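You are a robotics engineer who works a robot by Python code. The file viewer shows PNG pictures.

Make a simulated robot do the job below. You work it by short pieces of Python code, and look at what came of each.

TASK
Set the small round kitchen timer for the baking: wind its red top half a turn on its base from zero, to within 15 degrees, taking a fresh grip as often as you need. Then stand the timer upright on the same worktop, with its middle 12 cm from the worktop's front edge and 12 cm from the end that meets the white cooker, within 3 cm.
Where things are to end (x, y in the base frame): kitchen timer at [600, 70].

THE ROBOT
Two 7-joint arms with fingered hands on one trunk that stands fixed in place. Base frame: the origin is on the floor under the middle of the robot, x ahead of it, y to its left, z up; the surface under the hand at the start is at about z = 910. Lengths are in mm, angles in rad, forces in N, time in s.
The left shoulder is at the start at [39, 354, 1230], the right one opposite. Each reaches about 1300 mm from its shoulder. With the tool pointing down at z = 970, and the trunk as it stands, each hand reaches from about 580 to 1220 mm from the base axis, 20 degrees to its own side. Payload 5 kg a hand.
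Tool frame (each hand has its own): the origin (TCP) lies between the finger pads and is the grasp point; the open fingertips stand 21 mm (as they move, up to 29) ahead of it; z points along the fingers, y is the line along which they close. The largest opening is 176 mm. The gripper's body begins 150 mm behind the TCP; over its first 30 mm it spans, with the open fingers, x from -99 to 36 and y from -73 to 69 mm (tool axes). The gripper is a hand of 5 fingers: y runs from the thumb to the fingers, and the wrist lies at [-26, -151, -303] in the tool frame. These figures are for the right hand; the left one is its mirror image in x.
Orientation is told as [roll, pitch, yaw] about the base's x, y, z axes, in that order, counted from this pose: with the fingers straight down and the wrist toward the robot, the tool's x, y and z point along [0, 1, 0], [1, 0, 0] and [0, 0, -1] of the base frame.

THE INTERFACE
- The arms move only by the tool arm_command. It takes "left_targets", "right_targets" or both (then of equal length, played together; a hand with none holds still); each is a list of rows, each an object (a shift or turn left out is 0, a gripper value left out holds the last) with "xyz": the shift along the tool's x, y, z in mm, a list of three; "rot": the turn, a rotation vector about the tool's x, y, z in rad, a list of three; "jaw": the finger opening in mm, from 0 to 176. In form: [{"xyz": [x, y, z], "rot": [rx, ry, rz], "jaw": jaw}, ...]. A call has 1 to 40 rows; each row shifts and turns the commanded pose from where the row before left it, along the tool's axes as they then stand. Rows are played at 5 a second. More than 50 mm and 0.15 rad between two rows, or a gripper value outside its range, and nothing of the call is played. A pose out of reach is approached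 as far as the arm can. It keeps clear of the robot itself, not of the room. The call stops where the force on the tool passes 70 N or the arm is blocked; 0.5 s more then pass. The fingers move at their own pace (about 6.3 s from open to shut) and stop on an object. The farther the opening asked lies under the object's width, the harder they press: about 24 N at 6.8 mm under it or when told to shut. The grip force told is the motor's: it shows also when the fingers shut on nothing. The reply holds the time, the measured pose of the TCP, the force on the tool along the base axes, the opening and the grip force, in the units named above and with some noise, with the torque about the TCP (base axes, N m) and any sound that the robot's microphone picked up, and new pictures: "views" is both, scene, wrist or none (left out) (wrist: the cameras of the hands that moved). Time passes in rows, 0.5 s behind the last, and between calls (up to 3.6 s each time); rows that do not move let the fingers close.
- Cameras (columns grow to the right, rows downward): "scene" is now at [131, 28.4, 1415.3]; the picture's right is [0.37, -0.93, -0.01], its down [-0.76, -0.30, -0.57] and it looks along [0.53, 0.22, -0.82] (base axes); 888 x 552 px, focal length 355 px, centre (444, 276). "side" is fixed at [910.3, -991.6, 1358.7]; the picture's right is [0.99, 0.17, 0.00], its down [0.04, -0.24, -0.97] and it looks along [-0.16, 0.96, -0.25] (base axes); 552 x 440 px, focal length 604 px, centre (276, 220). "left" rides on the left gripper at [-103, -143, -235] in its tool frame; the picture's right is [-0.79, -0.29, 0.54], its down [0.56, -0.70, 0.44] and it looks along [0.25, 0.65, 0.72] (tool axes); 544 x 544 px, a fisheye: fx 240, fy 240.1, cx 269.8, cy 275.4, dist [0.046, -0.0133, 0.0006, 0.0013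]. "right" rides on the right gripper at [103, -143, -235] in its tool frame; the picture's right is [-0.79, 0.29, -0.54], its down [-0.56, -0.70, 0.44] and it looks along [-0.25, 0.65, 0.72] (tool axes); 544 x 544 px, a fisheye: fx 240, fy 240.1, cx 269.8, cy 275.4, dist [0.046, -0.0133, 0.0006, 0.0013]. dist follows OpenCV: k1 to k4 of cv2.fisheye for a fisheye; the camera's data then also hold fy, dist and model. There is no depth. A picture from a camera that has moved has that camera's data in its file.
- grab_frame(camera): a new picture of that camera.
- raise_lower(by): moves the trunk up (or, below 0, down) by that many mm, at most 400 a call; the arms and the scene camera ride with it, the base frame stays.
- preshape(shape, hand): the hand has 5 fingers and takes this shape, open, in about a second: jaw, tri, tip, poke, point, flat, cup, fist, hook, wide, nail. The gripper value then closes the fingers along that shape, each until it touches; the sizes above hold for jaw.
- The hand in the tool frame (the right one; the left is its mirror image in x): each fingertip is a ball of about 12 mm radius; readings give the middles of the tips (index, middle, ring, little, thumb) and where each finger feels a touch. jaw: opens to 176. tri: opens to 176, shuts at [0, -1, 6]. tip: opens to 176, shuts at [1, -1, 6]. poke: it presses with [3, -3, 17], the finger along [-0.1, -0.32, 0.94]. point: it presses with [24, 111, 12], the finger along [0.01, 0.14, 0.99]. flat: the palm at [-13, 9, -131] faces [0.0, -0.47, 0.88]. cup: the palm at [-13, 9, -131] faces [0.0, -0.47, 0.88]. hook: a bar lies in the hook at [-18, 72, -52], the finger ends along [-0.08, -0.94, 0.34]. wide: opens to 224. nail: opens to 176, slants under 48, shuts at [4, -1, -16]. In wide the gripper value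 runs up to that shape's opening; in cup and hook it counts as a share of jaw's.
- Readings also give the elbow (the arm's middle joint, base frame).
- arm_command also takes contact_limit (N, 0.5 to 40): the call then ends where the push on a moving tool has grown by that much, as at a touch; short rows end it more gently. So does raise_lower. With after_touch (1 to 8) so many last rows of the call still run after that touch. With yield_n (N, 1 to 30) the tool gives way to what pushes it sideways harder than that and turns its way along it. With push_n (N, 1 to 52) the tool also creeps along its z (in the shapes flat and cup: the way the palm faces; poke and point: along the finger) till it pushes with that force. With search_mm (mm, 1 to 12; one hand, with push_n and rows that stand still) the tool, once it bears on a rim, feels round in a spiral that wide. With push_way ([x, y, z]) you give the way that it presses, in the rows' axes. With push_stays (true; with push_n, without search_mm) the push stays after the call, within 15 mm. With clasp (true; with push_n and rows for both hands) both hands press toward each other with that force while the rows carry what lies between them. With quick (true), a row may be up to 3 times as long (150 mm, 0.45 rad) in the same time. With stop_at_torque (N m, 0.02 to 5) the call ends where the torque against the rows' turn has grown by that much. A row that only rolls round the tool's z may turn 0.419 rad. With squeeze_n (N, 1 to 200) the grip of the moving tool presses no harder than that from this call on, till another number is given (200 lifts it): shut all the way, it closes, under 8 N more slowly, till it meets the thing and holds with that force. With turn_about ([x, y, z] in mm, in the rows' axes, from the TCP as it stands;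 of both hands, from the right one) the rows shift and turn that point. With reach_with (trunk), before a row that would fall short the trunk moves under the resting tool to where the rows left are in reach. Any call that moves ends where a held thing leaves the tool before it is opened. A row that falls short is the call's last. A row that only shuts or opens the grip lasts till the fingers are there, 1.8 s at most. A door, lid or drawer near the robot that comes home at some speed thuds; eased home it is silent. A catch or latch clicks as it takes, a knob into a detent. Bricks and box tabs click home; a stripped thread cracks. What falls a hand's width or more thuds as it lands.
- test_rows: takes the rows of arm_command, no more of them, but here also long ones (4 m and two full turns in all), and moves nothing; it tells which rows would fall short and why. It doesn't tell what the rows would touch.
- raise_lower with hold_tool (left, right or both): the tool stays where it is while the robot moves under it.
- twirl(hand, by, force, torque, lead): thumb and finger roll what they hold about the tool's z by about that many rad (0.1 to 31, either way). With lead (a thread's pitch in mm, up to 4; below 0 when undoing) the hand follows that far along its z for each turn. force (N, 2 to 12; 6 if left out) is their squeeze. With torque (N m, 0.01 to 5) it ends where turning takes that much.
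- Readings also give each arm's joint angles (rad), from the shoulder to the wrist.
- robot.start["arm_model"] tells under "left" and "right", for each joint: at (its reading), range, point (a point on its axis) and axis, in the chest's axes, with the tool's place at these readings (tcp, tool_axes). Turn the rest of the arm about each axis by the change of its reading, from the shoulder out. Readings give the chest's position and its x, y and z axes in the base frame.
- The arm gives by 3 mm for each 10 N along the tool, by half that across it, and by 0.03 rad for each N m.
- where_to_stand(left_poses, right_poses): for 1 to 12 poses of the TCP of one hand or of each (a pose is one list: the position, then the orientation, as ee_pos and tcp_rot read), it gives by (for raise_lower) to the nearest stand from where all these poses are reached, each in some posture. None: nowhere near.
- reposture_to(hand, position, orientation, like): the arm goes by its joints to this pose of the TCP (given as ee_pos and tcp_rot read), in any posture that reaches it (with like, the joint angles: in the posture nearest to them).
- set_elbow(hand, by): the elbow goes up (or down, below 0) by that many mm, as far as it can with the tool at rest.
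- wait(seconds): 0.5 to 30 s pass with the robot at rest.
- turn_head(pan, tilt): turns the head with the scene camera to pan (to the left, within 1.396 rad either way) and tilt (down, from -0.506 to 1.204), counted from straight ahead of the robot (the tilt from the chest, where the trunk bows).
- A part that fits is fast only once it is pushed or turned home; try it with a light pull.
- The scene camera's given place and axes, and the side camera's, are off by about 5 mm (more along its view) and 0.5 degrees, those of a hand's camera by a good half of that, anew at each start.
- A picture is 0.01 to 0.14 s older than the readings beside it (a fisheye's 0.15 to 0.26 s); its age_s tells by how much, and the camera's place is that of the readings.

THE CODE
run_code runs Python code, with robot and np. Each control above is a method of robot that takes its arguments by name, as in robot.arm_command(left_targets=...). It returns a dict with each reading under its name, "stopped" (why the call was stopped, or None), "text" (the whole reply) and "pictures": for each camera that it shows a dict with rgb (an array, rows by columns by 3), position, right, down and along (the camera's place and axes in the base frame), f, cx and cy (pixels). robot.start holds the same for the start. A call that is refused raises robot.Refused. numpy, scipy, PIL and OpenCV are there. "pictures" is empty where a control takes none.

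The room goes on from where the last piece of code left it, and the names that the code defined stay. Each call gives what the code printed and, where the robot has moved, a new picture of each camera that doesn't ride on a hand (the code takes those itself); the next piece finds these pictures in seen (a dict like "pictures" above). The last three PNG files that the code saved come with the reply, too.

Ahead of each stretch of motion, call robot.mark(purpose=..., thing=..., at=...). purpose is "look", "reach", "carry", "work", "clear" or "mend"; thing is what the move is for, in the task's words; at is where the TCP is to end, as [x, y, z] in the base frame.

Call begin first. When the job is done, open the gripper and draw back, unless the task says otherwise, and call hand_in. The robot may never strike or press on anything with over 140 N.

Request:
begin()

```text
The code runs in /workdir/runs/start0.
time: 0.0
left_ee_pos: [571.0, 717.7, 1111.9]
left_tcp_rot: [0.001, 0.001, 0.006]
left_contact_force: [-0.3, -0.5, -0.7]
left_wrist_torque: [0.02, 0.03, 0.01]
left_width: 175.9
left_grip_force: 0.1
left_shape: jaw
left_fingertips: [[-11.1, 100.1, 5.8], [18.6, 100.0, 6.6], [47.8, 101.6, 0.6], [74.9, 97.9, -31.8], [-0.3, -100.6, 4.6]]
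left_joint angles: [0.204, 1.239, 0.6, 2.046, 1.332, -1.74, 0.279]
left_elbow: [90.2, 834.0, 1092.5]
right_ee_pos: [764.4, 15.7, 1156.9]
right_tcp_rot: [-0.001, -0.001, 0.001]
right_contact_force: [-0.4, -0.6, 0.0]
right_wrist_torque: [-0.01, -0.03, 0.0]
right_width: 175.5
right_grip_force: 0.0
right_shape: jaw
right_fingertips: [[10.6, 99.9, 6.3], [-19.2, 99.1, 7.5], [-48.7, 101.0, -0.4], [-74.3, 98.6, -31.6], [-0.3, -100.8, 4.1]]
right_joint angles: [1.525, 0.106, -0.92, 1.689, 0.754, -2.039, 1.107]
right_elbow: [539.4, -376.3, 1190.0]
trunk travel left (down, up): [-390.0, 411.0]
chest position: [36.3, -0.1, 1230.7]
chest axes: [[0.996, 0.0, -0.0899], [0.0, 1.0, -0.0002], [0.0899, 0.0002, 0.996]]
head pan, tilt: [0.382, 0.951]
at 0 s; pictures: scene, side
```

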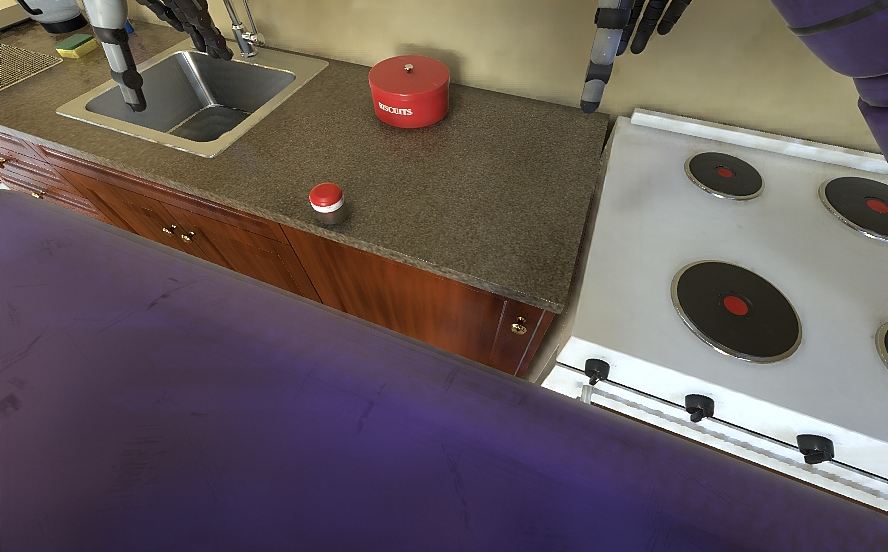

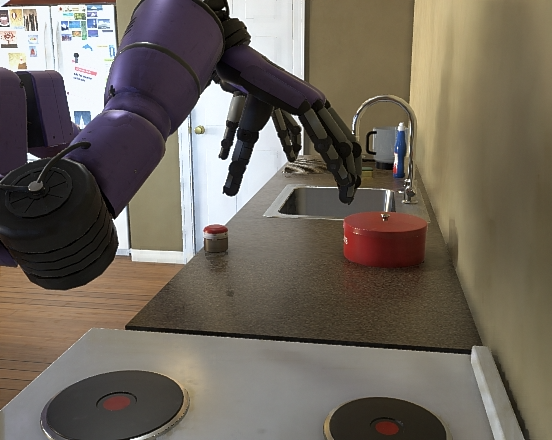

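```python
from PIL import Image
import cv2, json
s=robot.start
print(s.keys())
print(s['arm_model'])
for k,p in s['pictures'].items():
    print(k,{a:b for a,b in p.items() if a!='rgb'})
def crop(p,box,sc,name):
    im=Image.fromarray(p['rgb']).crop(box); im=im.resize((im.width*sc,im.height*sc),Image.BICUBIC); im.save(name)
crop(s['pictures']['scene'],(290,165,370,245),10,'a.png')
crop(s['pictures']['side'],(185,210,245,270),12,'b.png')
l=robot.grab_frame(camera='left'); r=robot.grab_frame(camera='right')
print(l.keys())
L=l['pictures']['left'];Rr=r['pictures']['right']
Image.fromarray(np.hstack([L['rgb'],Rr['rgb']])).save('c.png')
print({a:b for a,b in L.items() if a!='rgb'})
```

```text
dict_keys(['stopped', 'text', 'time', 'left_ee_pos', 'left_tcp_rot', 'left_contact_force', 'left_wrist_torque', 'left_width', 'left_grip_force', 'left_shape', 'left_fingertips', 'left_joint angles', 'left_elbow', 'right_ee_pos', 'right_tcp_rot', 'right_contact_force', 'right_wrist_torque', 'right_width', 'right_grip_force', 'right_shape', 'right_fingertips', 'right_joint angles', 'right_elbow', 'trunk travel left (down, up)', 'chest position', 'chest axes', 'head pan, tilt', 'pictures', 'arm_model'])
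{'left': {'at': [0.20438, 1.23918, 0.60022, 2.04535, 1.33204, -1.74009, 0.27838], 'range': [[-1.15192, 2.96706], [-0.40143, 2.56563], [-2.56563, 2.56563], [0.03491, 2.51327], [-2.86234, 2.86234], [-2.00713, 2.00713], [-3.00197, 3.00197]], 'point': [[2.3, 268.2, -0.6], [2.3, 353.9, -0.6], [12.9, 495.5, -48.2], [62.9, 832.7, -133.4], [162.5, 827.1, -18.8], [344.6, 742.9, 221.9], [382.0, 743.1, 181.6]], 'axis': [[0.0, -1.0, -0.0002], [0.9762, 0.0, 0.217], [-0.0707, -0.9456, 0.3177], [0.7207, -0.2686, -0.6391], [-0.5811, 0.2686, -0.7682], [-0.1969, -0.9623, -0.1876], [-0.6805, -0.0036, 0.7327]], 'slides': [False, False, False, False, False, False, False], 'tcp': [525.7, 717.7, -63.7], 'tool_axes': [[-0.0047, 1.0, 0.0006], [0.9947, 0.0046, 0.1025], [0.1025, 0.001, -0.9947]]}, 'right': {'at': [1.52577, 0.10716, -0.91996, 1.68948, 0.75328, -2.03907, 1.10689], 'range': [[-1.15192, 2.96706], [-0.40143, 2.56563], [-2.56563, 2.56563], [0.03491, 2.51327], [-2.86234, 2.86234], [-2.00713, 2.00713], [-3.00197, 3.00197]], 'point': [[2.3, -268.6, -0.7], [2.3, -354.3, -0.7], [151.2, -370.3, -5.3], [502.2, -378.7, 6.3], [536.8, -261.4, 96.6], [532.1, -11.4, 285.4], [569.6, -11.4, 245.1]], 'axis': [[0.0, -1.0, -0.0002], [-0.0306, 0.0002, -0.9995], [0.9938, -0.1069, -0.0304], [-0.0404, -0.6025, 0.7971], [-0.0149, 0.798, 0.6025], [0.654, -0.448, 0.6096], [0.6817, -0.0005, -0.7317]], 'slides': [False, False, False, False, False, False, False], 'tcp': [713.5, 14.7, 0.1], 'tool_axes': [[0.0008, 1.0, 0.0], [0.9946, -0.0008, 0.1041], [0.1041, -0.0001, -0.9946]]}}
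scene {'position': array([ 131. ,   28.4, 1415.3]), 'right': array([ 0.3724, -0.9281, -0.0052]), 'down': array([-0.7634, -0.3032, -0.5703]), 'along': array([ 0.5277,  0.2164, -0.8214]), 'f': 355.1, 'cx': 444.0, 'cy': 276.0, 'age_s': 0.057}
right {'position': array([ 621.3,  116.9, 1391.3]), 'right': array([ 0.2852, -0.7916,  0.5402]), 'down': array([-0.7035, -0.5558, -0.4429]), 'along': array([ 0.651 , -0.2538, -0.7155]), 'f': 240.0, 'cx': 269.8, 'cy': 275.4, 'fy': 240.1, 'dist': array([ 0.046 , -0.0133,  0.0006,  0.0013]), 'model': 'fisheye', 'age_s': 0.166}
left {'position': array([ 428.7,  614.5, 1347.1]), 'right': array([-0.2856, -0.7918, -0.54  ]), 'down': array([-0.7055,  0.555 , -0.4407]), 'along': array([ 0.6487,  0.2552, -0.717 ]), 'f': 240.0, 'cx': 269.8, 'cy': 275.4, 'fy': 240.1, 'dist': array([ 0.046 , -0.0133,  0.0006,  0.0013]), 'model': 'fisheye', 'age_s': 0.2}
side {'position': array([ 910.3, -991.6, 1358.7]), 'right': array([0.9861, 0.1664, 0.    ]), 'down': array([ 0.0413, -0.2446, -0.9687]), 'along': array([-0.1612,  0.9552, -0.2481]), 'f': 604.4, 'cx': 276.0, 'cy': 220.0, 'age_s': 0.023}
dict_keys(['stopped', 'text', 'taken', 'pictures'])
{'position': array([ 428.7,  614.5, 1347.1]), 'right': array([-0.2856, -0.7918, -0.54  ]), 'down': array([-0.7055,  0.555 , -0.4407]), 'along': array([ 0.6487,  0.2552, -0.717 ]), 'f': 240.0, 'cx': 269.8, 'cy': 275.4, 'fy': 240.1, 'dist': array([ 0.046 , -0.0133,  0.0006,  0.0013]), 'model': 'fisheye', 'age_s': 0.2}
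at 0 s; pictures: a.png, b.png, c.png
```

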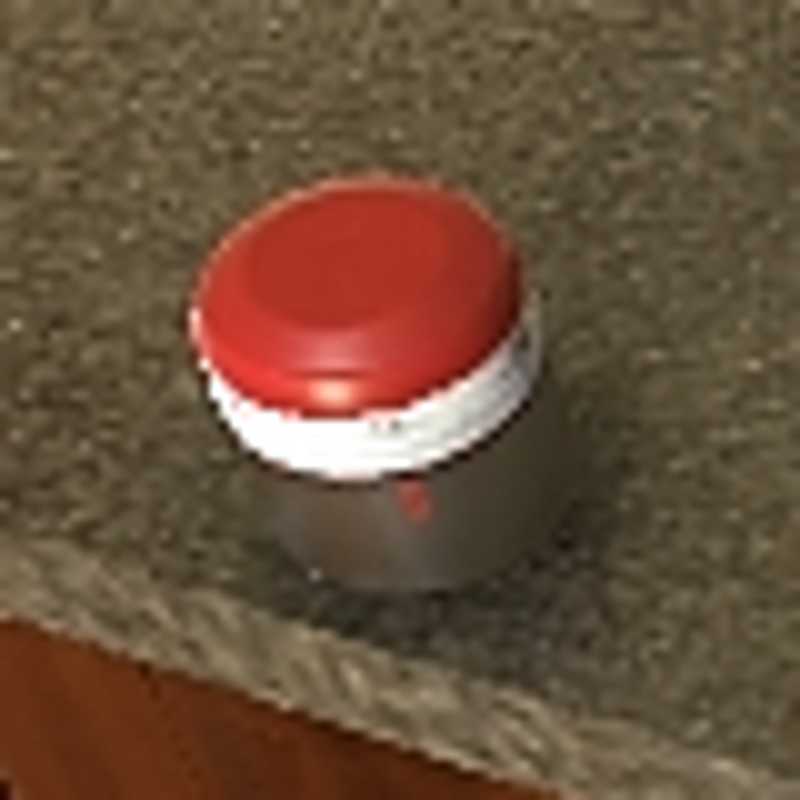

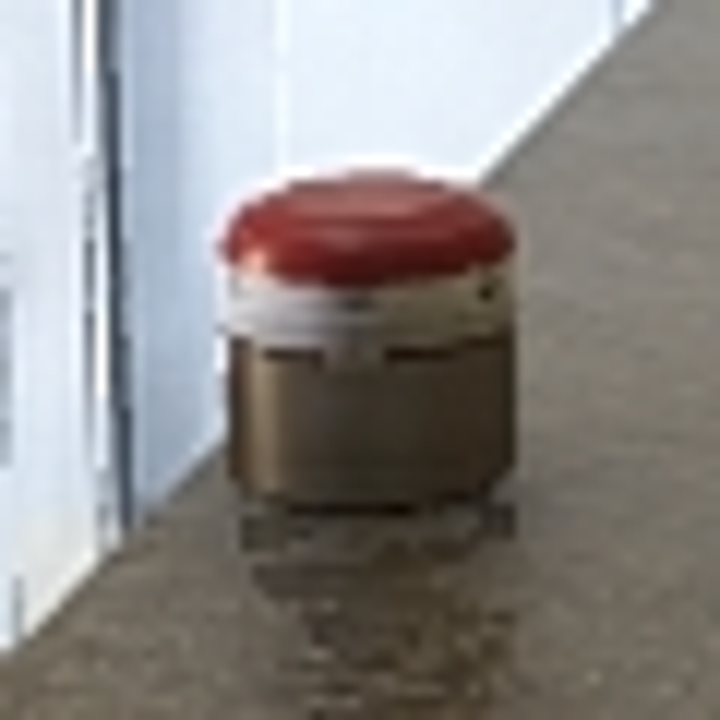

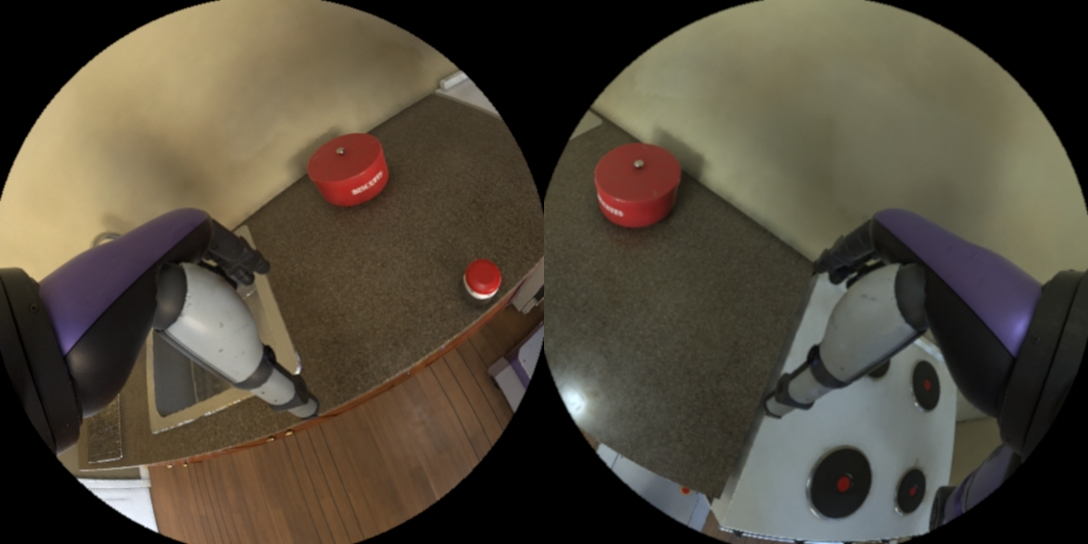

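```python
from scipy.spatial.transform import Rotation as Rot
def ray(p,u,v):
    if p.get('model')=='fisheye':
        K=np.array([[p['f'],0,p['cx']],[0,p['fy'],p['cy']],[0,0,1]])
        xd=(u-p['cx'])/p['f']; yd=(v-p['cy'])/p['fy']; td=np.hypot(xd,yd); t=td;k=p['dist']
        for i in range(20): t=td/(1+k[0]*t**2+k[1]*t**4+k[2]*t**6+k[3]*t**8)
        d=np.sin(t)*(xd*p['right']+yd*p['down'])/td+np.cos(t)*p['along']
    else:
        d=(u-p['cx'])/p['f']*p['right']+(v-p['cy'])/p['f']*p['down']+p['along']
    return d/np.linalg.norm(d)
def proj(p,X):
    X=np.atleast_2d(X)-p['position']; x=X@p['right'];y=X@p['down'];z=X@p['along']
    if p.get('model')=='fisheye':
        r=np.hypot(x,y);t=np.arctan2(r,z);k=p['dist'];td=t*(1+k[0]*t**2+k[1]*t**4+k[2]*t**6+k[3]*t**8)
        return np.c_[p['cx']+p['f']*td*x/r,p['cy']+p['fy']*td*y/r]
    return np.c_[p['cx']+p['f']*x/z,p['cy']+p['f']*y/z]
def onz(p,u,v,z):
    d=ray(p,u,v);return p['position']+d*(z-p['position'][2])/d[2]
def tri(obs):
    A=np.zeros((3,3));b=np.zeros(3)
    for p,u,v in obs:
        d=ray(p,u,v);M=np.eye(3)-np.outer(d,d);A+=M;b+=M@p['position']
    X=np.linalg.solve(A,b);return X,[np.linalg.norm(np.cross(X-p['position'],ray(p,u,v))) for p,u,v in obs]
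P=s['pictures'];sc=P['scene'];sd=P['side']
print(tri([(sc,325.4,190.6),(sd,215.5,226),(L,483.5,273.5)]))
for u,v in [(563,308),(608,115),(300,221),(100,163)]: print(onz(sc,u,v,910))
for u,v in [(126,326),(470,347),(186,263)]: print(onz(sd,u,v,910))
def avg(cam,n=6):
    ps=[robot.grab_frame(camera=cam)['pictures'][cam] for i in range(n)]
    p=dict(ps[-1]);p['rgb']=np.mean([q['rgb'] for q in ps],0).astype(np.uint8);return p
sc=avg('scene');sd=avg('side');L=avg('left')
def overlay(p,c,rings,half,scl,name=None,gam=1):
    u,v=proj(p,[c[0],c[1],np.mean([z for z,r in rings])])[0];u=int(u);v=int(v)
    im=Image.fromarray((255*(p['rgb']/255.)**gam).astype(np.uint8)).crop((u-half,v-half,u+half,v+half)).resize((2*half*scl,)*2,Image.BICUBIC);a=np.array(im)
    for z,r in rings:
        t=np.linspace(0,2*np.pi,73);q=proj(p,np.c_[c[0]+r*np.cos(t),c[1]+r*np.sin(t),z+0*t])
        q=(q-[u-half,v-half]+.5)*scl
        for w in q: cv2.circle(a,(int(w[0]),int(w[1])),1,(0,255,0),-1)
    if name: Image.fromarray(a).save(name)
    return a
crop(L,(450,245,520,315),10,'c.png');crop(sc,(300,175,360,235),12,'a.png');crop(sd,(195,220,235,260),18,'b.png')
```

```text
(array([517.83416244, 422.68279029, 968.08229531]), [np.float64(1.7834415632413603), np.float64(1.2549531382129597), np.float64(0.826052942653071)])
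[468.25941694 -42.05888722 910.        ]
[1065.92341393  -38.43896853  910.        ]
[473.13277801 470.63031996 910.        ]
[457.21416781 993.00511726 910.        ]
[482.32226125 -56.60447392 910.        ]
[1073.22533422  -40.63540928  910.        ]
[478.46874116 300.66665232 910.        ]
at 0 s; pictures: c.png, a.png, b.png
```

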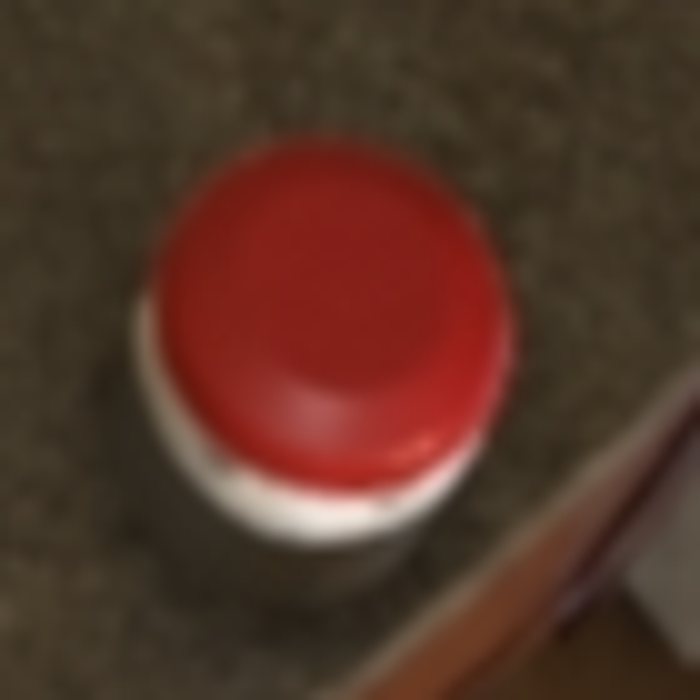

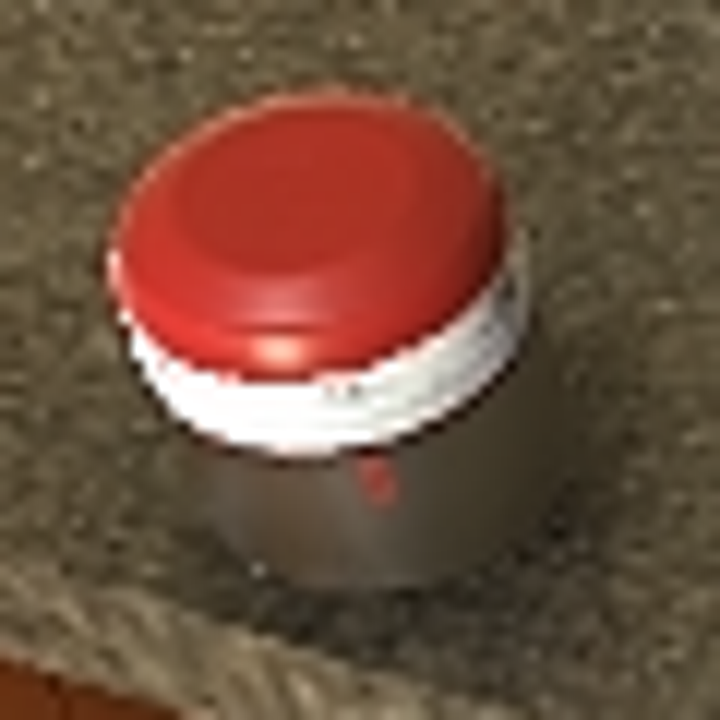

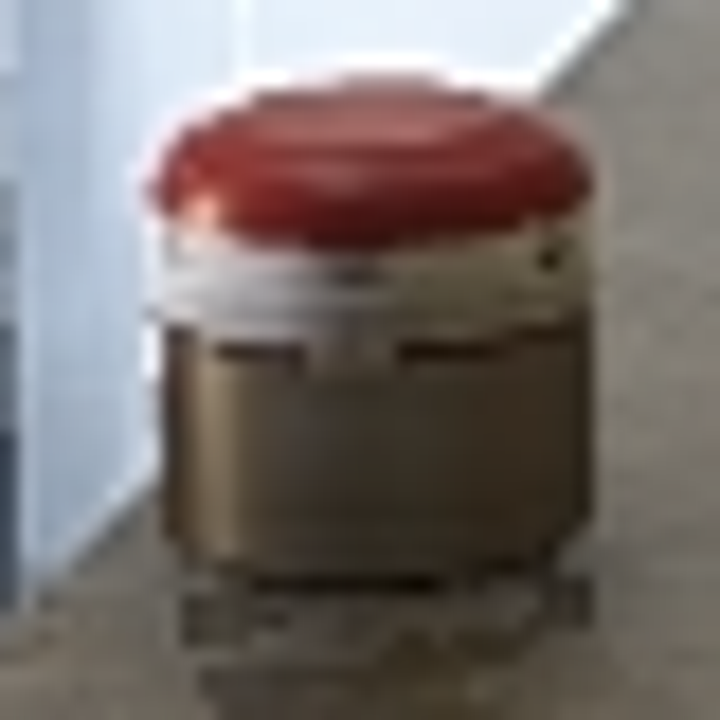

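```python
c=np.array([517.8,422.7]);rings=[(910,30.5),(942,30.5),(956,30.5),(968,18)]
Image.fromarray(np.hstack([overlay(sc,c,rings,30,10),overlay(sd,c,rings,20,15),overlay(L,c,rings,30,10,gam=.6)])).save('a.png')
print(onz(sc,330.9,214.3,936))
print(s['text'])
```

```text
[491.30281129 403.96674298 936.        ]
time: 0.0
left_ee_pos: [571.0, 717.7, 1111.9]
left_tcp_rot: [0.001, 0.001, 0.006]
left_contact_force: [-0.3, -0.5, -0.7]
left_wrist_torque: [0.02, 0.03, 0.01]
left_width: 175.9
left_grip_force: 0.1
left_shape: jaw
left_fingertips: [[-11.1, 100.1, 5.8], [18.6, 100.0, 6.6], [47.8, 101.6, 0.6], [74.9, 97.9, -31.8], [-0.3, -100.6, 4.6]]
left_joint angles: [0.204, 1.239, 0.6, 2.046, 1.332, -1.74, 0.279]
left_elbow: [90.2, 834.0, 1092.5]
right_ee_pos: [764.4, 15.7, 1156.9]
right_tcp_rot: [-0.001, -0.001, 0.001]
right_contact_force: [-0.4, -0.6, 0.0]
right_wrist_torque: [-0.01, -0.03, 0.0]
right_width: 175.5
right_grip_force: 0.0
right_shape: jaw
right_fingertips: [[10.6, 99.9, 6.3], [-19.2, 99.1, 7.5], [-48.7, 101.0, -0.4], [-74.3, 98.6, -31.6], [-0.3, -100.8, 4.1]]
right_joint angles: [1.525, 0.106, -0.92, 1.689, 0.754, -2.039, 1.107]
right_elbow: [539.4, -376.3, 1190.0]
trunk travel left (down, up): [-390.0, 411.0]
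chest position: [36.3, -0.1, 1230.7]
chest axes: [[0.996, 0.0, -0.0899], [0.0, 1.0, -0.0002], [0.0899, 0.0002, 0.996]]
head pan, tilt: [0.382, 0.951]
at 0 s; pictures: a.png
```

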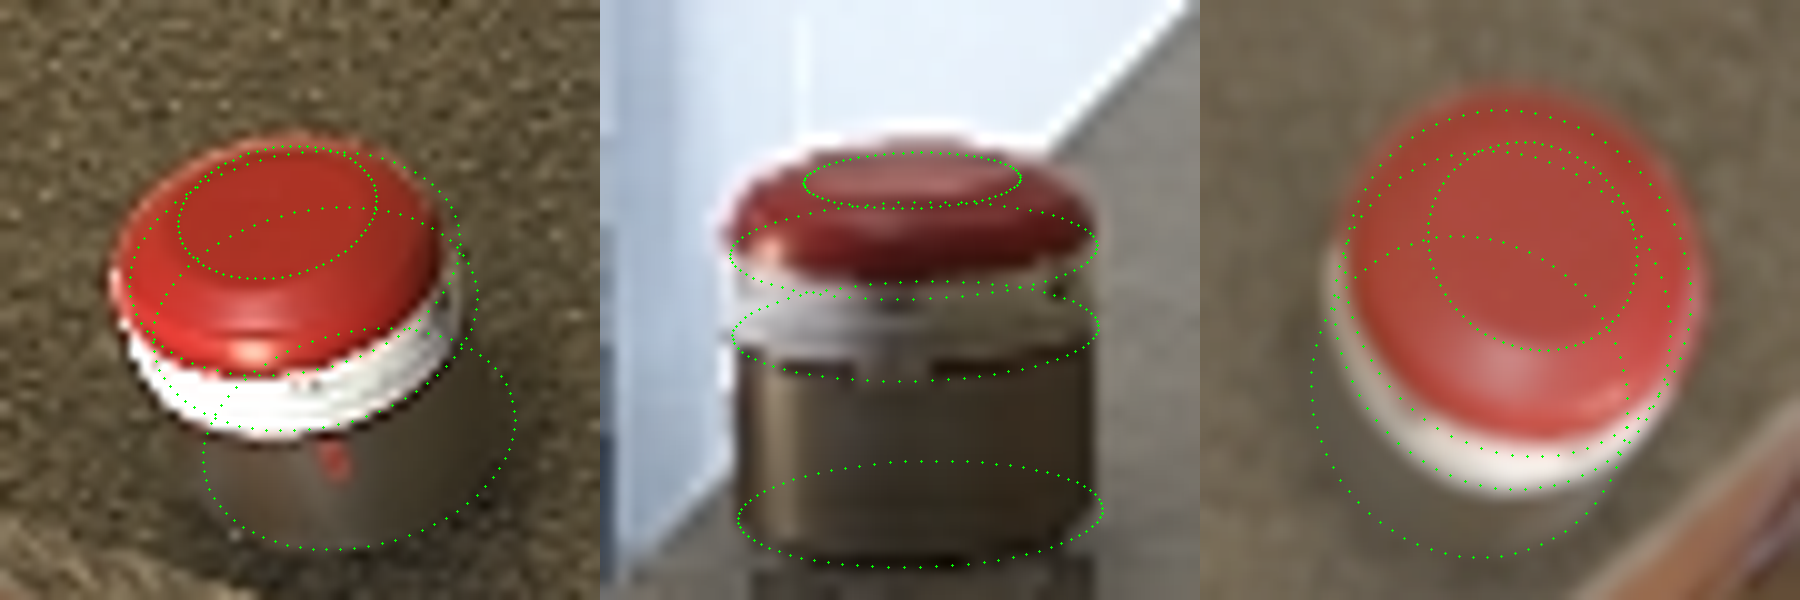

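```python
R0=np.array([[0,1,0],[1,0,0],[0,0,-1.]]).T
def Rof(rpy): return Rot.from_euler('xyz',rpy).as_matrix()@R0
def rows_to(p0,Ra,poses):
    rows=[];p=np.array(p0,float);R=Ra
    for q,Q,*j in poses:
        r={'xyz':(R.T@(np.array(q)-p)).tolist(),'rot':Rot.from_matrix(R.T@Q).as_rotvec().tolist()}
        if j and j[0] is not None: r['jaw']=float(j[0])
        rows.append(r);p=np.array(q,float);R=Q
    return rows
d2r=np.pi/180
def Ry(d): return Rof([0,0,d*d2r])
for h,ys in (('left',[90,60,30,0,-30]),('right',[180,150,120,90])):
  for y0 in ys:
    poses=[([518,423,1080],Ry(y0*0.999)),([518,423,970],Ry(y0))]+[([518,423,970],Ry(y0-30*i)) for i in range(1,7)]
    t=robot.test_rows(**{h+'_targets':rows_to(s[h+'_ee_pos'],Rof(s[h+'_tcp_rot']),poses)})
    print(h,y0,t['text'])
    w=robot.where_to_stand(**{h+'_poses':[[518,423,970,0,0,(y0-30*i)*d2r] for i in range(7)]})
    print('   ',w['text'])
```

```text
left 90 left hand would fall short: row 4, 5, 6, 7, 8 (row 4: joint 4 at its end (1 is at the shoulder); short by 1.0 mm and 0.401 rad; another posture of the arm reaches the last pose; with reach_with the robot looks for a place from which the rows are in reach)
left fingertips at the last pose, as now bent (base frame): [[504.0, 324.0, 964.0], [534.0, 324.0, 963.0], [563.0, 323.0, 970.0], [590.0, 326.0, 1002.0], [515.0, 525.0, 966.0]]
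    by: -200.0
left 60 left hand would fall short: row 3, 4, 5, 6, 7 (row 3: joint 4 at its end (1 is at the shoulder); short by 1.0 mm and 0.401 rad; another posture of the arm reaches the last pose; with reach_with the robot looks for a place from which the rows are in reach)
left fingertips at the last pose, as now bent (base frame): [[456.0, 343.0, 964.0], [482.0, 328.0, 963.0], [506.0, 312.0, 970.0], [531.0, 302.0, 1002.0], [566.0, 511.0, 966.0]]
    by: -200.0
left 30 left hand would fall short: row 2, 3, 4 (row 2: joint 4 at its end (1 is at the shoulder); short by 111.0 mm and 0.0 rad; another posture of the arm reaches the last pose; with reach_with the robot looks for a place from which the rows are in reach)
left fingertips at the last pose, as now bent (base frame): [[423.0, 383.0, 964.0], [438.0, 357.0, 963.0], [452.0, 332.0, 970.0], [468.0, 310.0, 1002.0], [603.0, 474.0, 966.0]]
    by: -200.0
left 0 left hand would fall short: row 2, 3 (row 2: joint 4 at its end (1 is at the shoulder); short by 98.0 mm and 0.0 rad; another posture of the arm reaches the last pose; with reach_with the robot looks for a place from which the rows are in reach)
left fingertips at the last pose, as now bent (base frame): [[415.0, 435.0, 964.0], [415.0, 405.0, 963.0], [414.0, 376.0, 970.0], [417.0, 349.0, 1002.0], [616.0, 424.0, 966.0]]
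    by: -200.0
left -30 every row is in reach
left fingertips at the last pose, as now bent (base frame): [[434.0, 483.0, 964.0], [419.0, 457.0, 963.0], [404.0, 433.0, 970.0], [393.0, 408.0, 1002.0], [603.0, 373.0, 966.0]]
    by: 0.0
right 180 right hand would fall short: row 1, 2, 3, 4, 8 (row 1: joint 2 at its end (1 is at the shoulder); short by 98.0 mm and 0.628 rad; no clear posture reaches the last pose from here; it does with the tool turned by [0.367, 0.367, 0.0] rad about the base axes; with reach_with the robot looks for a place from which the rows are in reach)
right fingertips at the last pose, as now bent (base frame): [[617.0, 433.0, 964.0], [617.0, 403.0, 963.0], [618.0, 374.0, 970.0], [615.0, 347.0, 1002.0], [416.0, 423.0, 966.0]]
    by: None
right 150 right hand would fall short: row 1, 2, 3, 7, 8 (row 1: joint 2 at its end (1 is at the shoulder); short by 50.0 mm and 0.262 rad; no clear posture reaches the last pose from here; it does with the tool turned by [0.506, 0.14, 0.0] rad about the base axes; with reach_with the robot looks for a place from which the rows are in reach)
right fingertips at the last pose, as now bent (base frame): [[609.0, 382.0, 964.0], [594.0, 356.0, 963.0], [580.0, 330.0, 970.0], [564.0, 308.0, 1002.0], [430.0, 473.0, 966.0]]
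    by: None
right 120 right hand would fall short: row 6, 7, 8 (row 6: the arm would meet the robot's body; short by 0.0 mm and 0.541 rad; no clear posture reaches the last pose from here; with reach_with the robot looks for a place from which the rows are in reach)
right fingertips at the last pose, as now bent (base frame): [[577.0, 341.0, 964.0], [551.0, 326.0, 963.0], [526.0, 311.0, 970.0], [501.0, 300.0, 1002.0], [467.0, 510.0, 966.0]]
    by: None
right 90 right hand would fall short: row 5, 6, 7, 8 (row 5: the arm would meet the robot's body; short by 0.0 mm and 0.506 rad; no clear posture reaches the last pose from here; with reach_with the robot looks for a place from which the rows are in reach)
right fingertips at the last pose, as now bent (base frame): [[528.0, 322.0, 964.0], [498.0, 322.0, 963.0], [469.0, 321.0, 970.0], [442.0, 324.0, 1002.0], [517.0, 523.0, 966.0]]
    by: None
at 0 s; pictures: scene, side
```

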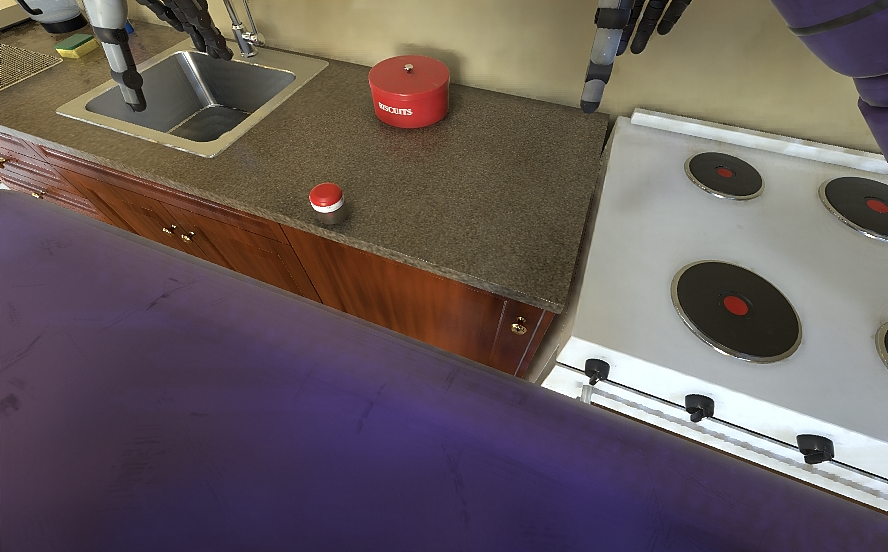

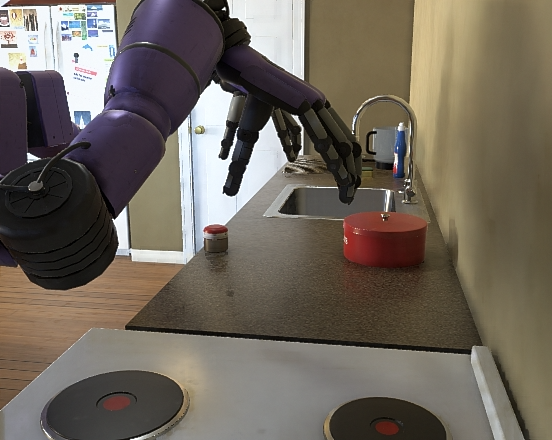

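```python
print(t.keys())
from scipy.optimize import least_squares
def fk(h,q,st):
    m=s['arm_model'][h];R=np.eye(3);T=np.zeros(3);pts=[]
    for i in range(7):
        p=np.array(m['point'][i]);a=np.array(m['axis'][i]);pts.append(R@p+T)
        Ri=Rot.from_rotvec(a/np.linalg.norm(a)*(q[i]-m['at'][i])).as_matrix()
        T=T+R@(p-Ri@p);R=R@Ri
    C=np.array(st['chest axes']).T;c0=np.array(st['chest position'])
    return C@(R@np.array(m['tcp'])+T)+c0,C@R@np.array(m['tool_axes']).T,[C@p+c0 for p in pts]
print(fk('left',s['left_joint angles'],s))
def ik(h,p,R,q0,st):
    rg=np.array(s['arm_model'][h]['range'])
    def f(q):
        a,B,_=fk(h,q,st);return np.r_[(a-p),300*Rot.from_matrix(B@R.T).as_rotvec(),3*(q-q0)]
    r=least_squares(f,np.clip(q0,rg[:,0]+1e-3,rg[:,1]-1e-3),bounds=(rg[:,0],rg[:,1]));return r.x,np.linalg.norm(r.fun[:6])
q=np.array(s['left_joint angles'])
for y in range(-30,-241,-15):
    q,e=ik('left',np.array([518,423,970]),Ry(y),q,s);pts=fk('left',q,s)[2];print(y,q.round(2),round(e,1),pts[3].round(),pts[5].round())
for y0 in (-25,-30,-35,-40,-50):
  for ye in (-120,-150,-180):
    poses=[([518,423,1060],Ry(y0)),([518,423,970],Ry(y0))]+[([518,423,970],Ry(y0-19*i)) for i in range(1,11)]+[([518,423,1020],Ry(y0-190)),([600,70,1020],Ry(ye)),([600,70,970],Ry(ye))]
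    t=robot.test_rows(left_targets=rows_to(s['left_ee_pos'],Rof(s['left_tcp_rot']),poses));print(y0,ye,t['text'].split('\n')[0])
```

```text
dict_keys(['stopped', 'text', 'right hand would fall short', 'right fingertips at the last pose, as now bent (base frame)', 'pictures'])
(array([ 554.12534808,  717.26104044, 1119.54312007]), array([[-4.58069053e-03,  9.99940087e-01,  1.23527167e-02],
       [ 1.00000042e+00,  4.57558925e-03,  6.87670948e-04],
       [ 7.08752779e-04,  1.23512456e-02, -9.99940159e-01]]), [array([  38.53686,  268.09988, 1229.84199]), array([  38.53685351,  353.79988   , 1229.82485059]), array([  44.80008672,  495.38157486, 1181.40633218]), array([  86.91974576,  832.54542228, 1091.90282959]), array([ 196.46425313,  826.88078469, 1197.0447872 ]), array([ 399.5207378 ,  742.55924185, 1420.32224806]), array([ 433.13452488,  742.74472927, 1376.81057727])])
-30 [ 0.35  1.02  0.11  2.44  1.28 -1.62  0.29] 0.0 [143. 781. 990.] [ 401.  521. 1273.]
-45 [ 0.36  1.    0.12  2.35  1.44 -1.61 -0.  ] 0.0 [149. 776. 985.] [ 430.  548. 1273.]
-60 [ 0.43  0.97  0.08  2.26  1.58 -1.65 -0.27] 0.0 [169. 768. 981.] [ 465.  567. 1273.]
-75 [ 0.51  0.94  0.01  2.16  1.69 -1.74 -0.5 ] 0.0 [197. 757. 979.] [ 504.  575. 1273.]
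-90 [ 0.61  0.89 -0.08  2.07  1.78 -1.85 -0.71] 0.0 [230. 741. 978.] [ 544.  574. 1273.]
-105 [ 0.7   0.84 -0.15  1.99  1.84 -1.98 -0.89] 0.0 [265. 723. 978.] [ 582.  562. 1273.]
-120 [ 0.82  0.88 -0.34  1.93  1.94 -2.01 -1.1 ] 0.0 [ 285.  732. 1013.] [ 616.  540. 1273.]
-135 [ 0.99  0.94 -0.6   1.88  2.04 -2.01 -1.33] 0.0 [ 303.  746. 1066.] [ 643.  511. 1273.]
-150 [ 1.22  0.98 -0.92  1.85  2.11 -2.01 -1.58] 0.0 [ 322.  752. 1125.] [ 662.  476. 1273.]
-165 [ 1.46  0.98 -1.24  1.85  2.15 -2.01 -1.83] 0.0 [ 342.  749. 1184.] [ 670.  437. 1273.]
-180 [ 1.67  0.95 -1.51  1.86  2.16 -2.01 -2.08] 0.0 [ 359.  738. 1239.] [ 669.  397. 1273.]
-195 [ 1.82  0.9  -1.71  1.9   2.13 -2.01 -2.32] 0.0 [ 372.  723. 1285.] [ 657.  359. 1273.]
-210 [ 1.93  0.86 -1.84  1.95  2.07 -2.01 -2.54] 0.0 [ 381.  708. 1319.] [ 635.  325. 1273.]
-225 [ 2.    0.83 -1.91  2.02  1.99 -2.01 -2.75] 0.0 [ 385.  697. 1343.] [ 606.  298. 1273.]
-240 [ 2.04  0.81 -1.94  2.11  1.88 -2.01 -2.95] 0.0 [ 384.  693. 1357.] [ 571.  279. 1273.]
-25 -120 every row is in reach
-25 -150 every row is in reach
-25 -180 left hand would fall short: row 14, 15 (row 14: the arm would meet the other arm; short by 69.0 mm and 0.105 rad; the last pose is in reach with the trunk moved by 50.0 mm; with reach_with the robot looks for a place from which the rows are in reach)
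-30 -120 every row is in reach
-30 -150 every row is in reach
-30 -180 left hand would fall short: row 14, 15 (row 14: the arm would meet the other arm; short by 73.0 mm and 0.14 rad; the last pose is in reach with the trunk moved by 50.0 mm; with reach_with the robot looks for a place from which the rows are in reach)
-35 -120 every row is in reach
-35 -150 every row is in reach
-35 -180 left hand would fall short: row 14, 15 (row 14: the arm would meet the other arm; short by 76.0 mm and 0.175 rad; the last pose is in reach with the trunk moved by 50.0 mm; with reach_with the robot looks for a place from which the rows are in reach)
-40 -120 every row is in reach
-40 -150 every row is in reach
-40 -180 left hand would fall short: row 14, 15 (row 14: the arm would meet the other arm; short by 80.0 mm and 0.192 rad; the last pose is in reach with the trunk moved by 50.0 mm; with reach_with the robot looks for a place from which the rows are in reach)
-50 -120 every row is in reach
-50 -150 every row is in reach
-50 -180 left hand would fall short: row 14, 15 (row 14: the arm would meet the other arm; short by 88.0 mm and 0.262 rad; the last pose is in reach with the trunk moved by 50.0 mm; with reach_with the robot looks for a place from which the rows are in reach)
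at 0 s; pictures: scene, side
```

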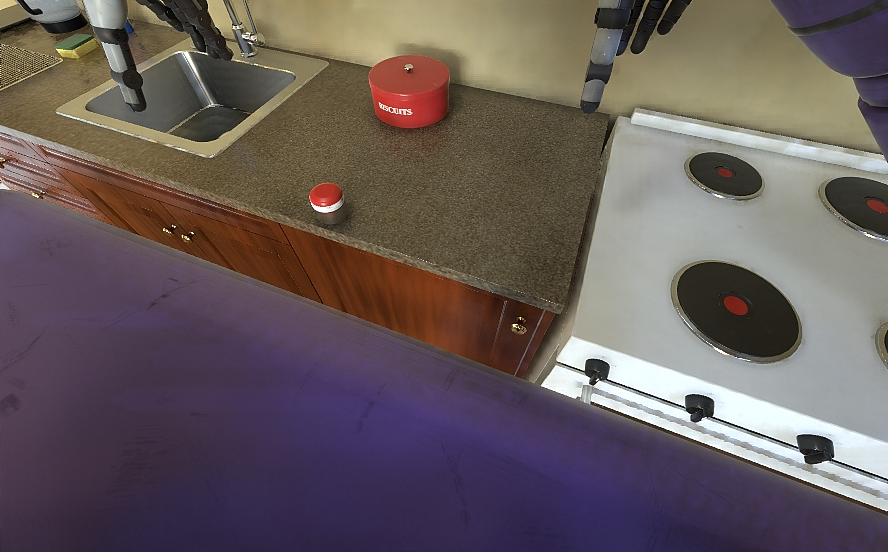

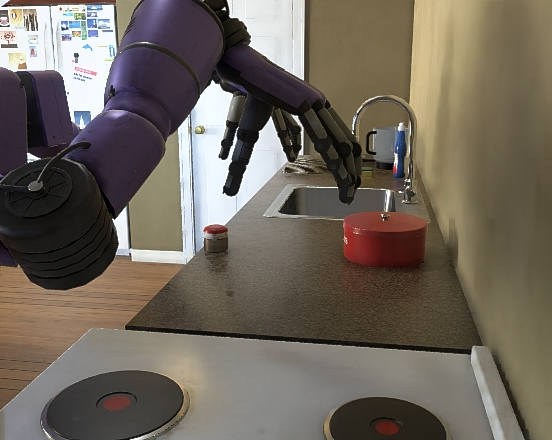

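```python
def show(r,h='left'):
    print('t',r['time'],'stopped',r['stopped'])
    for k,v in r.items():
        if k.startswith(h) or not (k.startswith(('left','right','chest','head','trunk')) or k in('text','pictures','time','stopped')): print(' ',k,v)
def sm(t): return t*t*(3-2*t)
p0=np.array(s['left_ee_pos']);p1=np.array([518,423,1025.]);n=14
poses=[]
for i in range(1,n+1):
    u=sm(i/n);p=p0+(p1-p0)*u;p[2]=p0[2]+(p1[2]-p0[2])*u**2
    poses.append((p,Ry(-32*sm(min(1,i/n*1.3))),176+(100-176)*i/n))
rows=rows_to(p0,Rof(s['left_tcp_rot']),poses)
tt=robot.test_rows(left_targets=rows)['text'];print(tt)
if tt.startswith('every'):
    robot.mark(purpose='reach',thing="kitchen timer's red top",at=[518,423,970])
    r=robot.preshape(shape='tri',hand='left');show(r)
    r=robot.arm_command(left_targets=rows);show(r)
    L=avg('left');Image.fromarray(L['rgb']).resize((1088,1088),Image.BICUBIC).save('a.png')
    rings=[(910,30.5),(943,31),(959,31),(970,18)]
    Image.fromarray(np.hstack([overlay(L,c,rings,40,10),overlay(L,c,[(945,0)],40,10)])).save('b.png')
```

```text
every row is in reach
left fingertips at the last pose, as now bent (base frame): [[594.0, 362.0, 1020.0], [610.0, 387.0, 1019.0], [626.0, 411.0, 1026.0], [638.0, 436.0, 1058.0], [430.0, 477.0, 1022.0]]
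t 0.9 stopped None
  left_ee_pos [568.8, 719.1, 1111.2]
  left_tcp_rot [0.004, 0.004, 0.007]
  left_contact_force [-0.7, -0.7, 0.3]
  left_wrist_torque [0.02, 0.0, 0.01]
  left_width 174.1
  left_grip_force 0.0
  left_shape tri
  left_fingertips [[-15.2, 98.9, 6.5], [15.7, 99.9, 7.2], [44.7, -12.1, -94.3], [63.8, -16.0, -97.8], [-0.3, -100.6, 4.6]]
  left_joint angles [0.202, 1.239, 0.602, 2.047, 1.328, -1.742, 0.279]
  left_elbow [86.7, 831.7, 1092.2]
t 5.0 stopped None
  left_ee_pos [515.5, 423.7, 1026.7]
  left_tcp_rot [0.003, 0.0, -0.558]
  left_contact_force [0.2, -0.6, -0.3]
  left_wrist_torque [-0.01, -0.05, 0.01]
  left_width 99.3
  left_grip_force 0.0
  left_shape tri
  left_fingertips [[-14.8, 62.5, 6.7], [14.9, 62.2, 7.4], [43.1, -11.0, -97.4], [63.0, -14.4, -107.8], [-0.2, -63.7, 5.3]]
  left_joint angles [0.407, 1.304, 0.093, 2.449, 1.496, -1.428, 0.349]
  left_elbow [116.1, 835.5, 1117.7]
  left joints allow a turn about the tool's z of [3.665, -0.349]
at 5 s; pictures: scene, side, a.png, b.png
```

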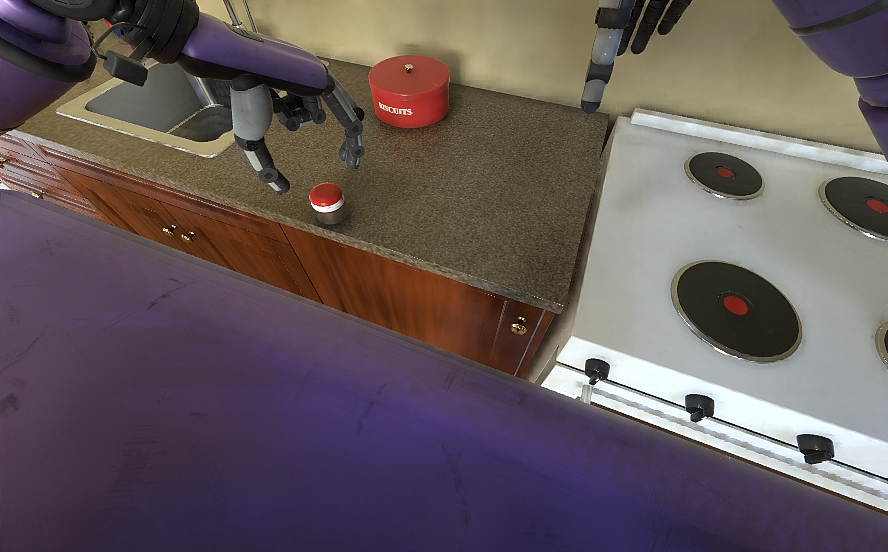

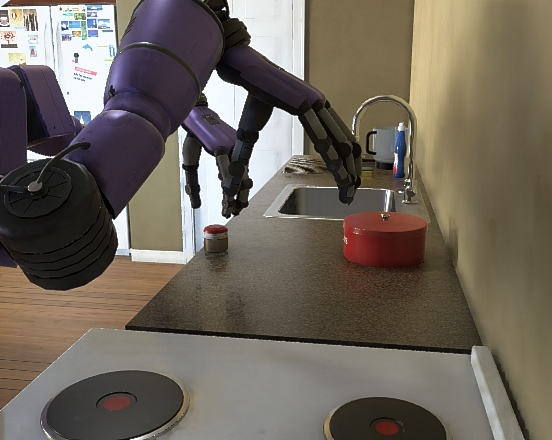

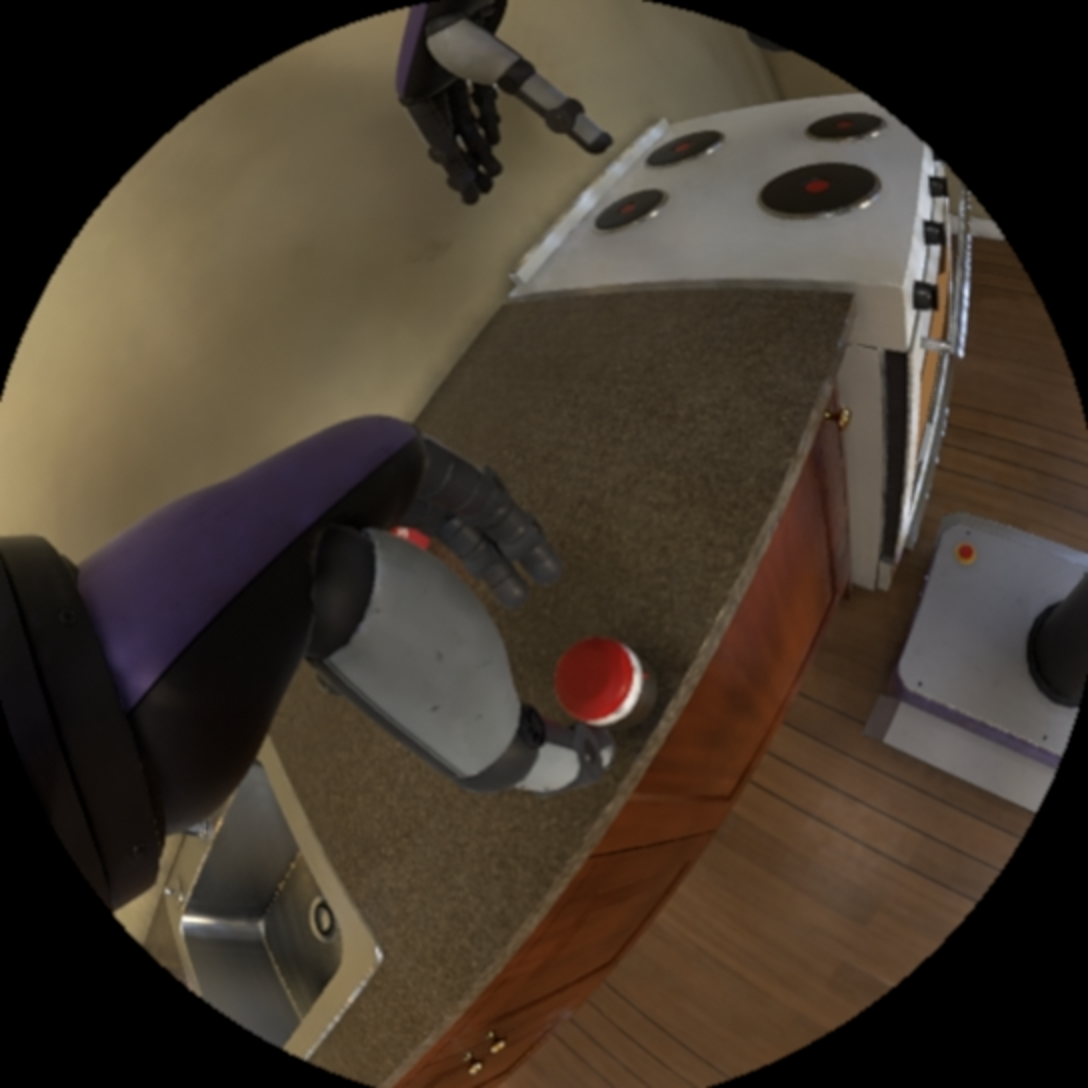

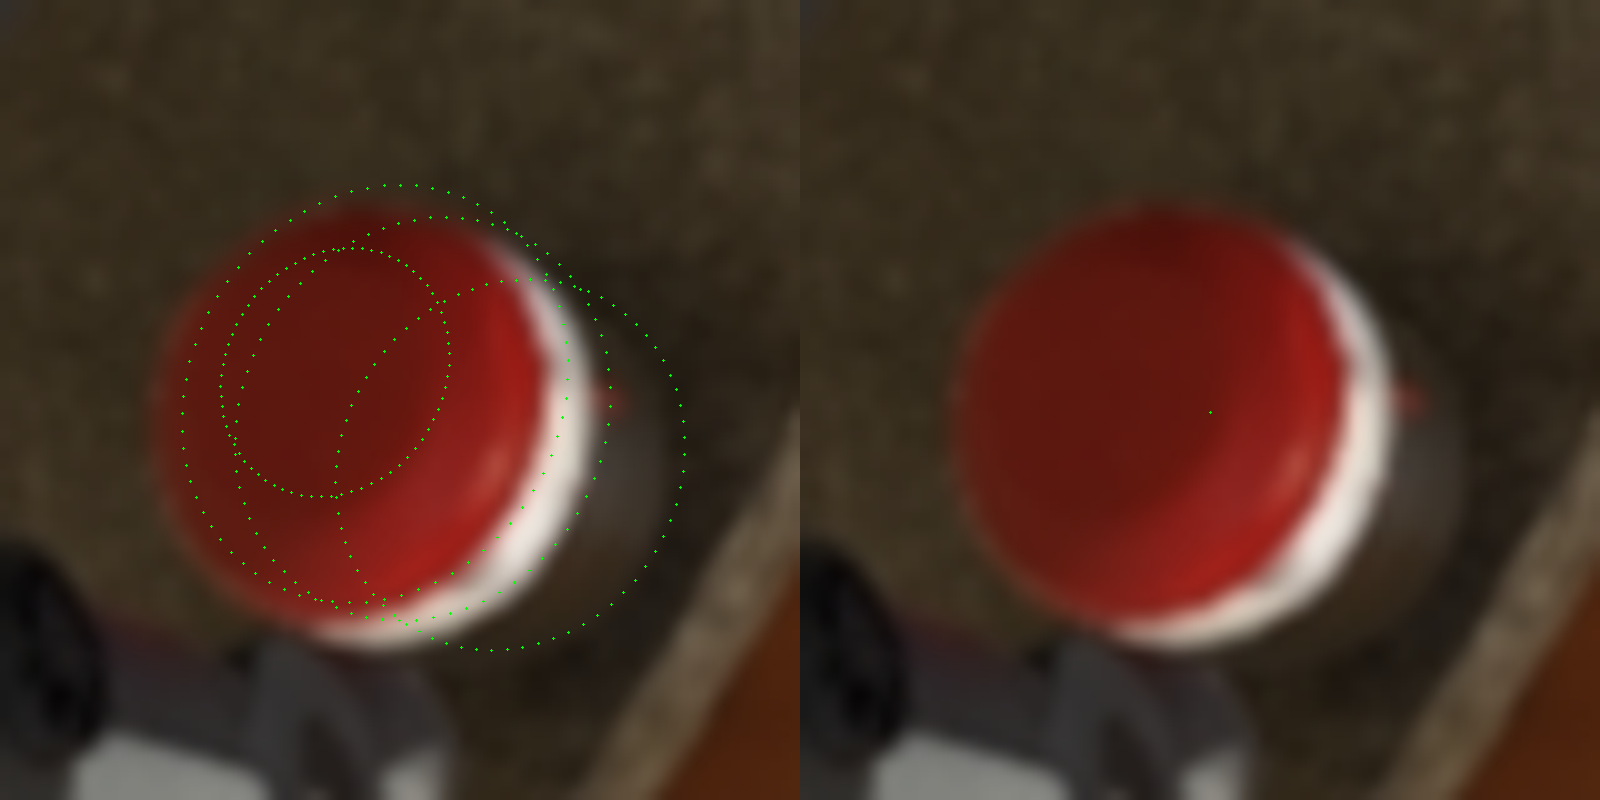

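```python
def tips(r,h='left'):
    return np.array(r[h+'_fingertips'])@Rof(r[h+'_tcp_rot']).T+np.array(r[h+'_ee_pos'])
def tipov(p,r,half,scl,gam=.6,cc=None):
    T=tips(r)[[0,1,4]];cc=c if cc is None else cc
    u,v=proj(p,[cc[0],cc[1],(T[:,2].mean()+950)/2])[0].astype(int)
    a=np.array(Image.fromarray((255*(p['rgb']/255.)**gam).astype(np.uint8)).crop((u-half,v-half,u+half,v+half)).resize((2*half*scl,)*2,Image.BICUBIC))
    t=np.linspace(0,2*np.pi,25);pts=[]
    for X in T:
        d=X-p['position'];d/=np.linalg.norm(d);e=np.cross(d,[0,0,1]);e/=np.linalg.norm(e);f=np.cross(d,e)
        pts.append(X+12*(np.outer(np.cos(t),e)+np.outer(np.sin(t),f)))
    t=np.linspace(0,2*np.pi,49)
    for z,rr in rings: pts.append(np.c_[cc[0]+rr*np.cos(t),cc[1]+rr*np.sin(t),z+0*t])
    for w in (proj(p,np.vstack(pts))-[u-half,v-half]+.5)*scl: cv2.circle(a,(int(w[0]),int(w[1])),1,(0,255,0),-1)
    return a
sc0,sd0=sc,sd
sc=avg('scene');sd=avg('side')
print(sc['position'],sc['along'],L['position'])
q=proj(L,[*c,959])[0];print(onz(L,q[0]-2.6,q[1]+2.0,959))
q=proj(sc0,[*c,959])[0];print(onz(sc0,q[0]-1.0,q[1]+.5,959))
Image.fromarray(tipov(L,r,75,7)).save('a.png');Image.fromarray(tipov(sc,r,60,8)).save('b.png');Image.fromarray(tipov(sd,r,40,12)).save('c.png')
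```

```text
[ 130.5   28.4 1415.1] [ 0.528   0.2164 -0.8212] [ 339.8  412.9 1260. ]
[519.80571468 427.13803301 959.        ]
[515.94516968 423.76890419 959.        ]
at 5 s; pictures: a.png, b.png, c.png
```

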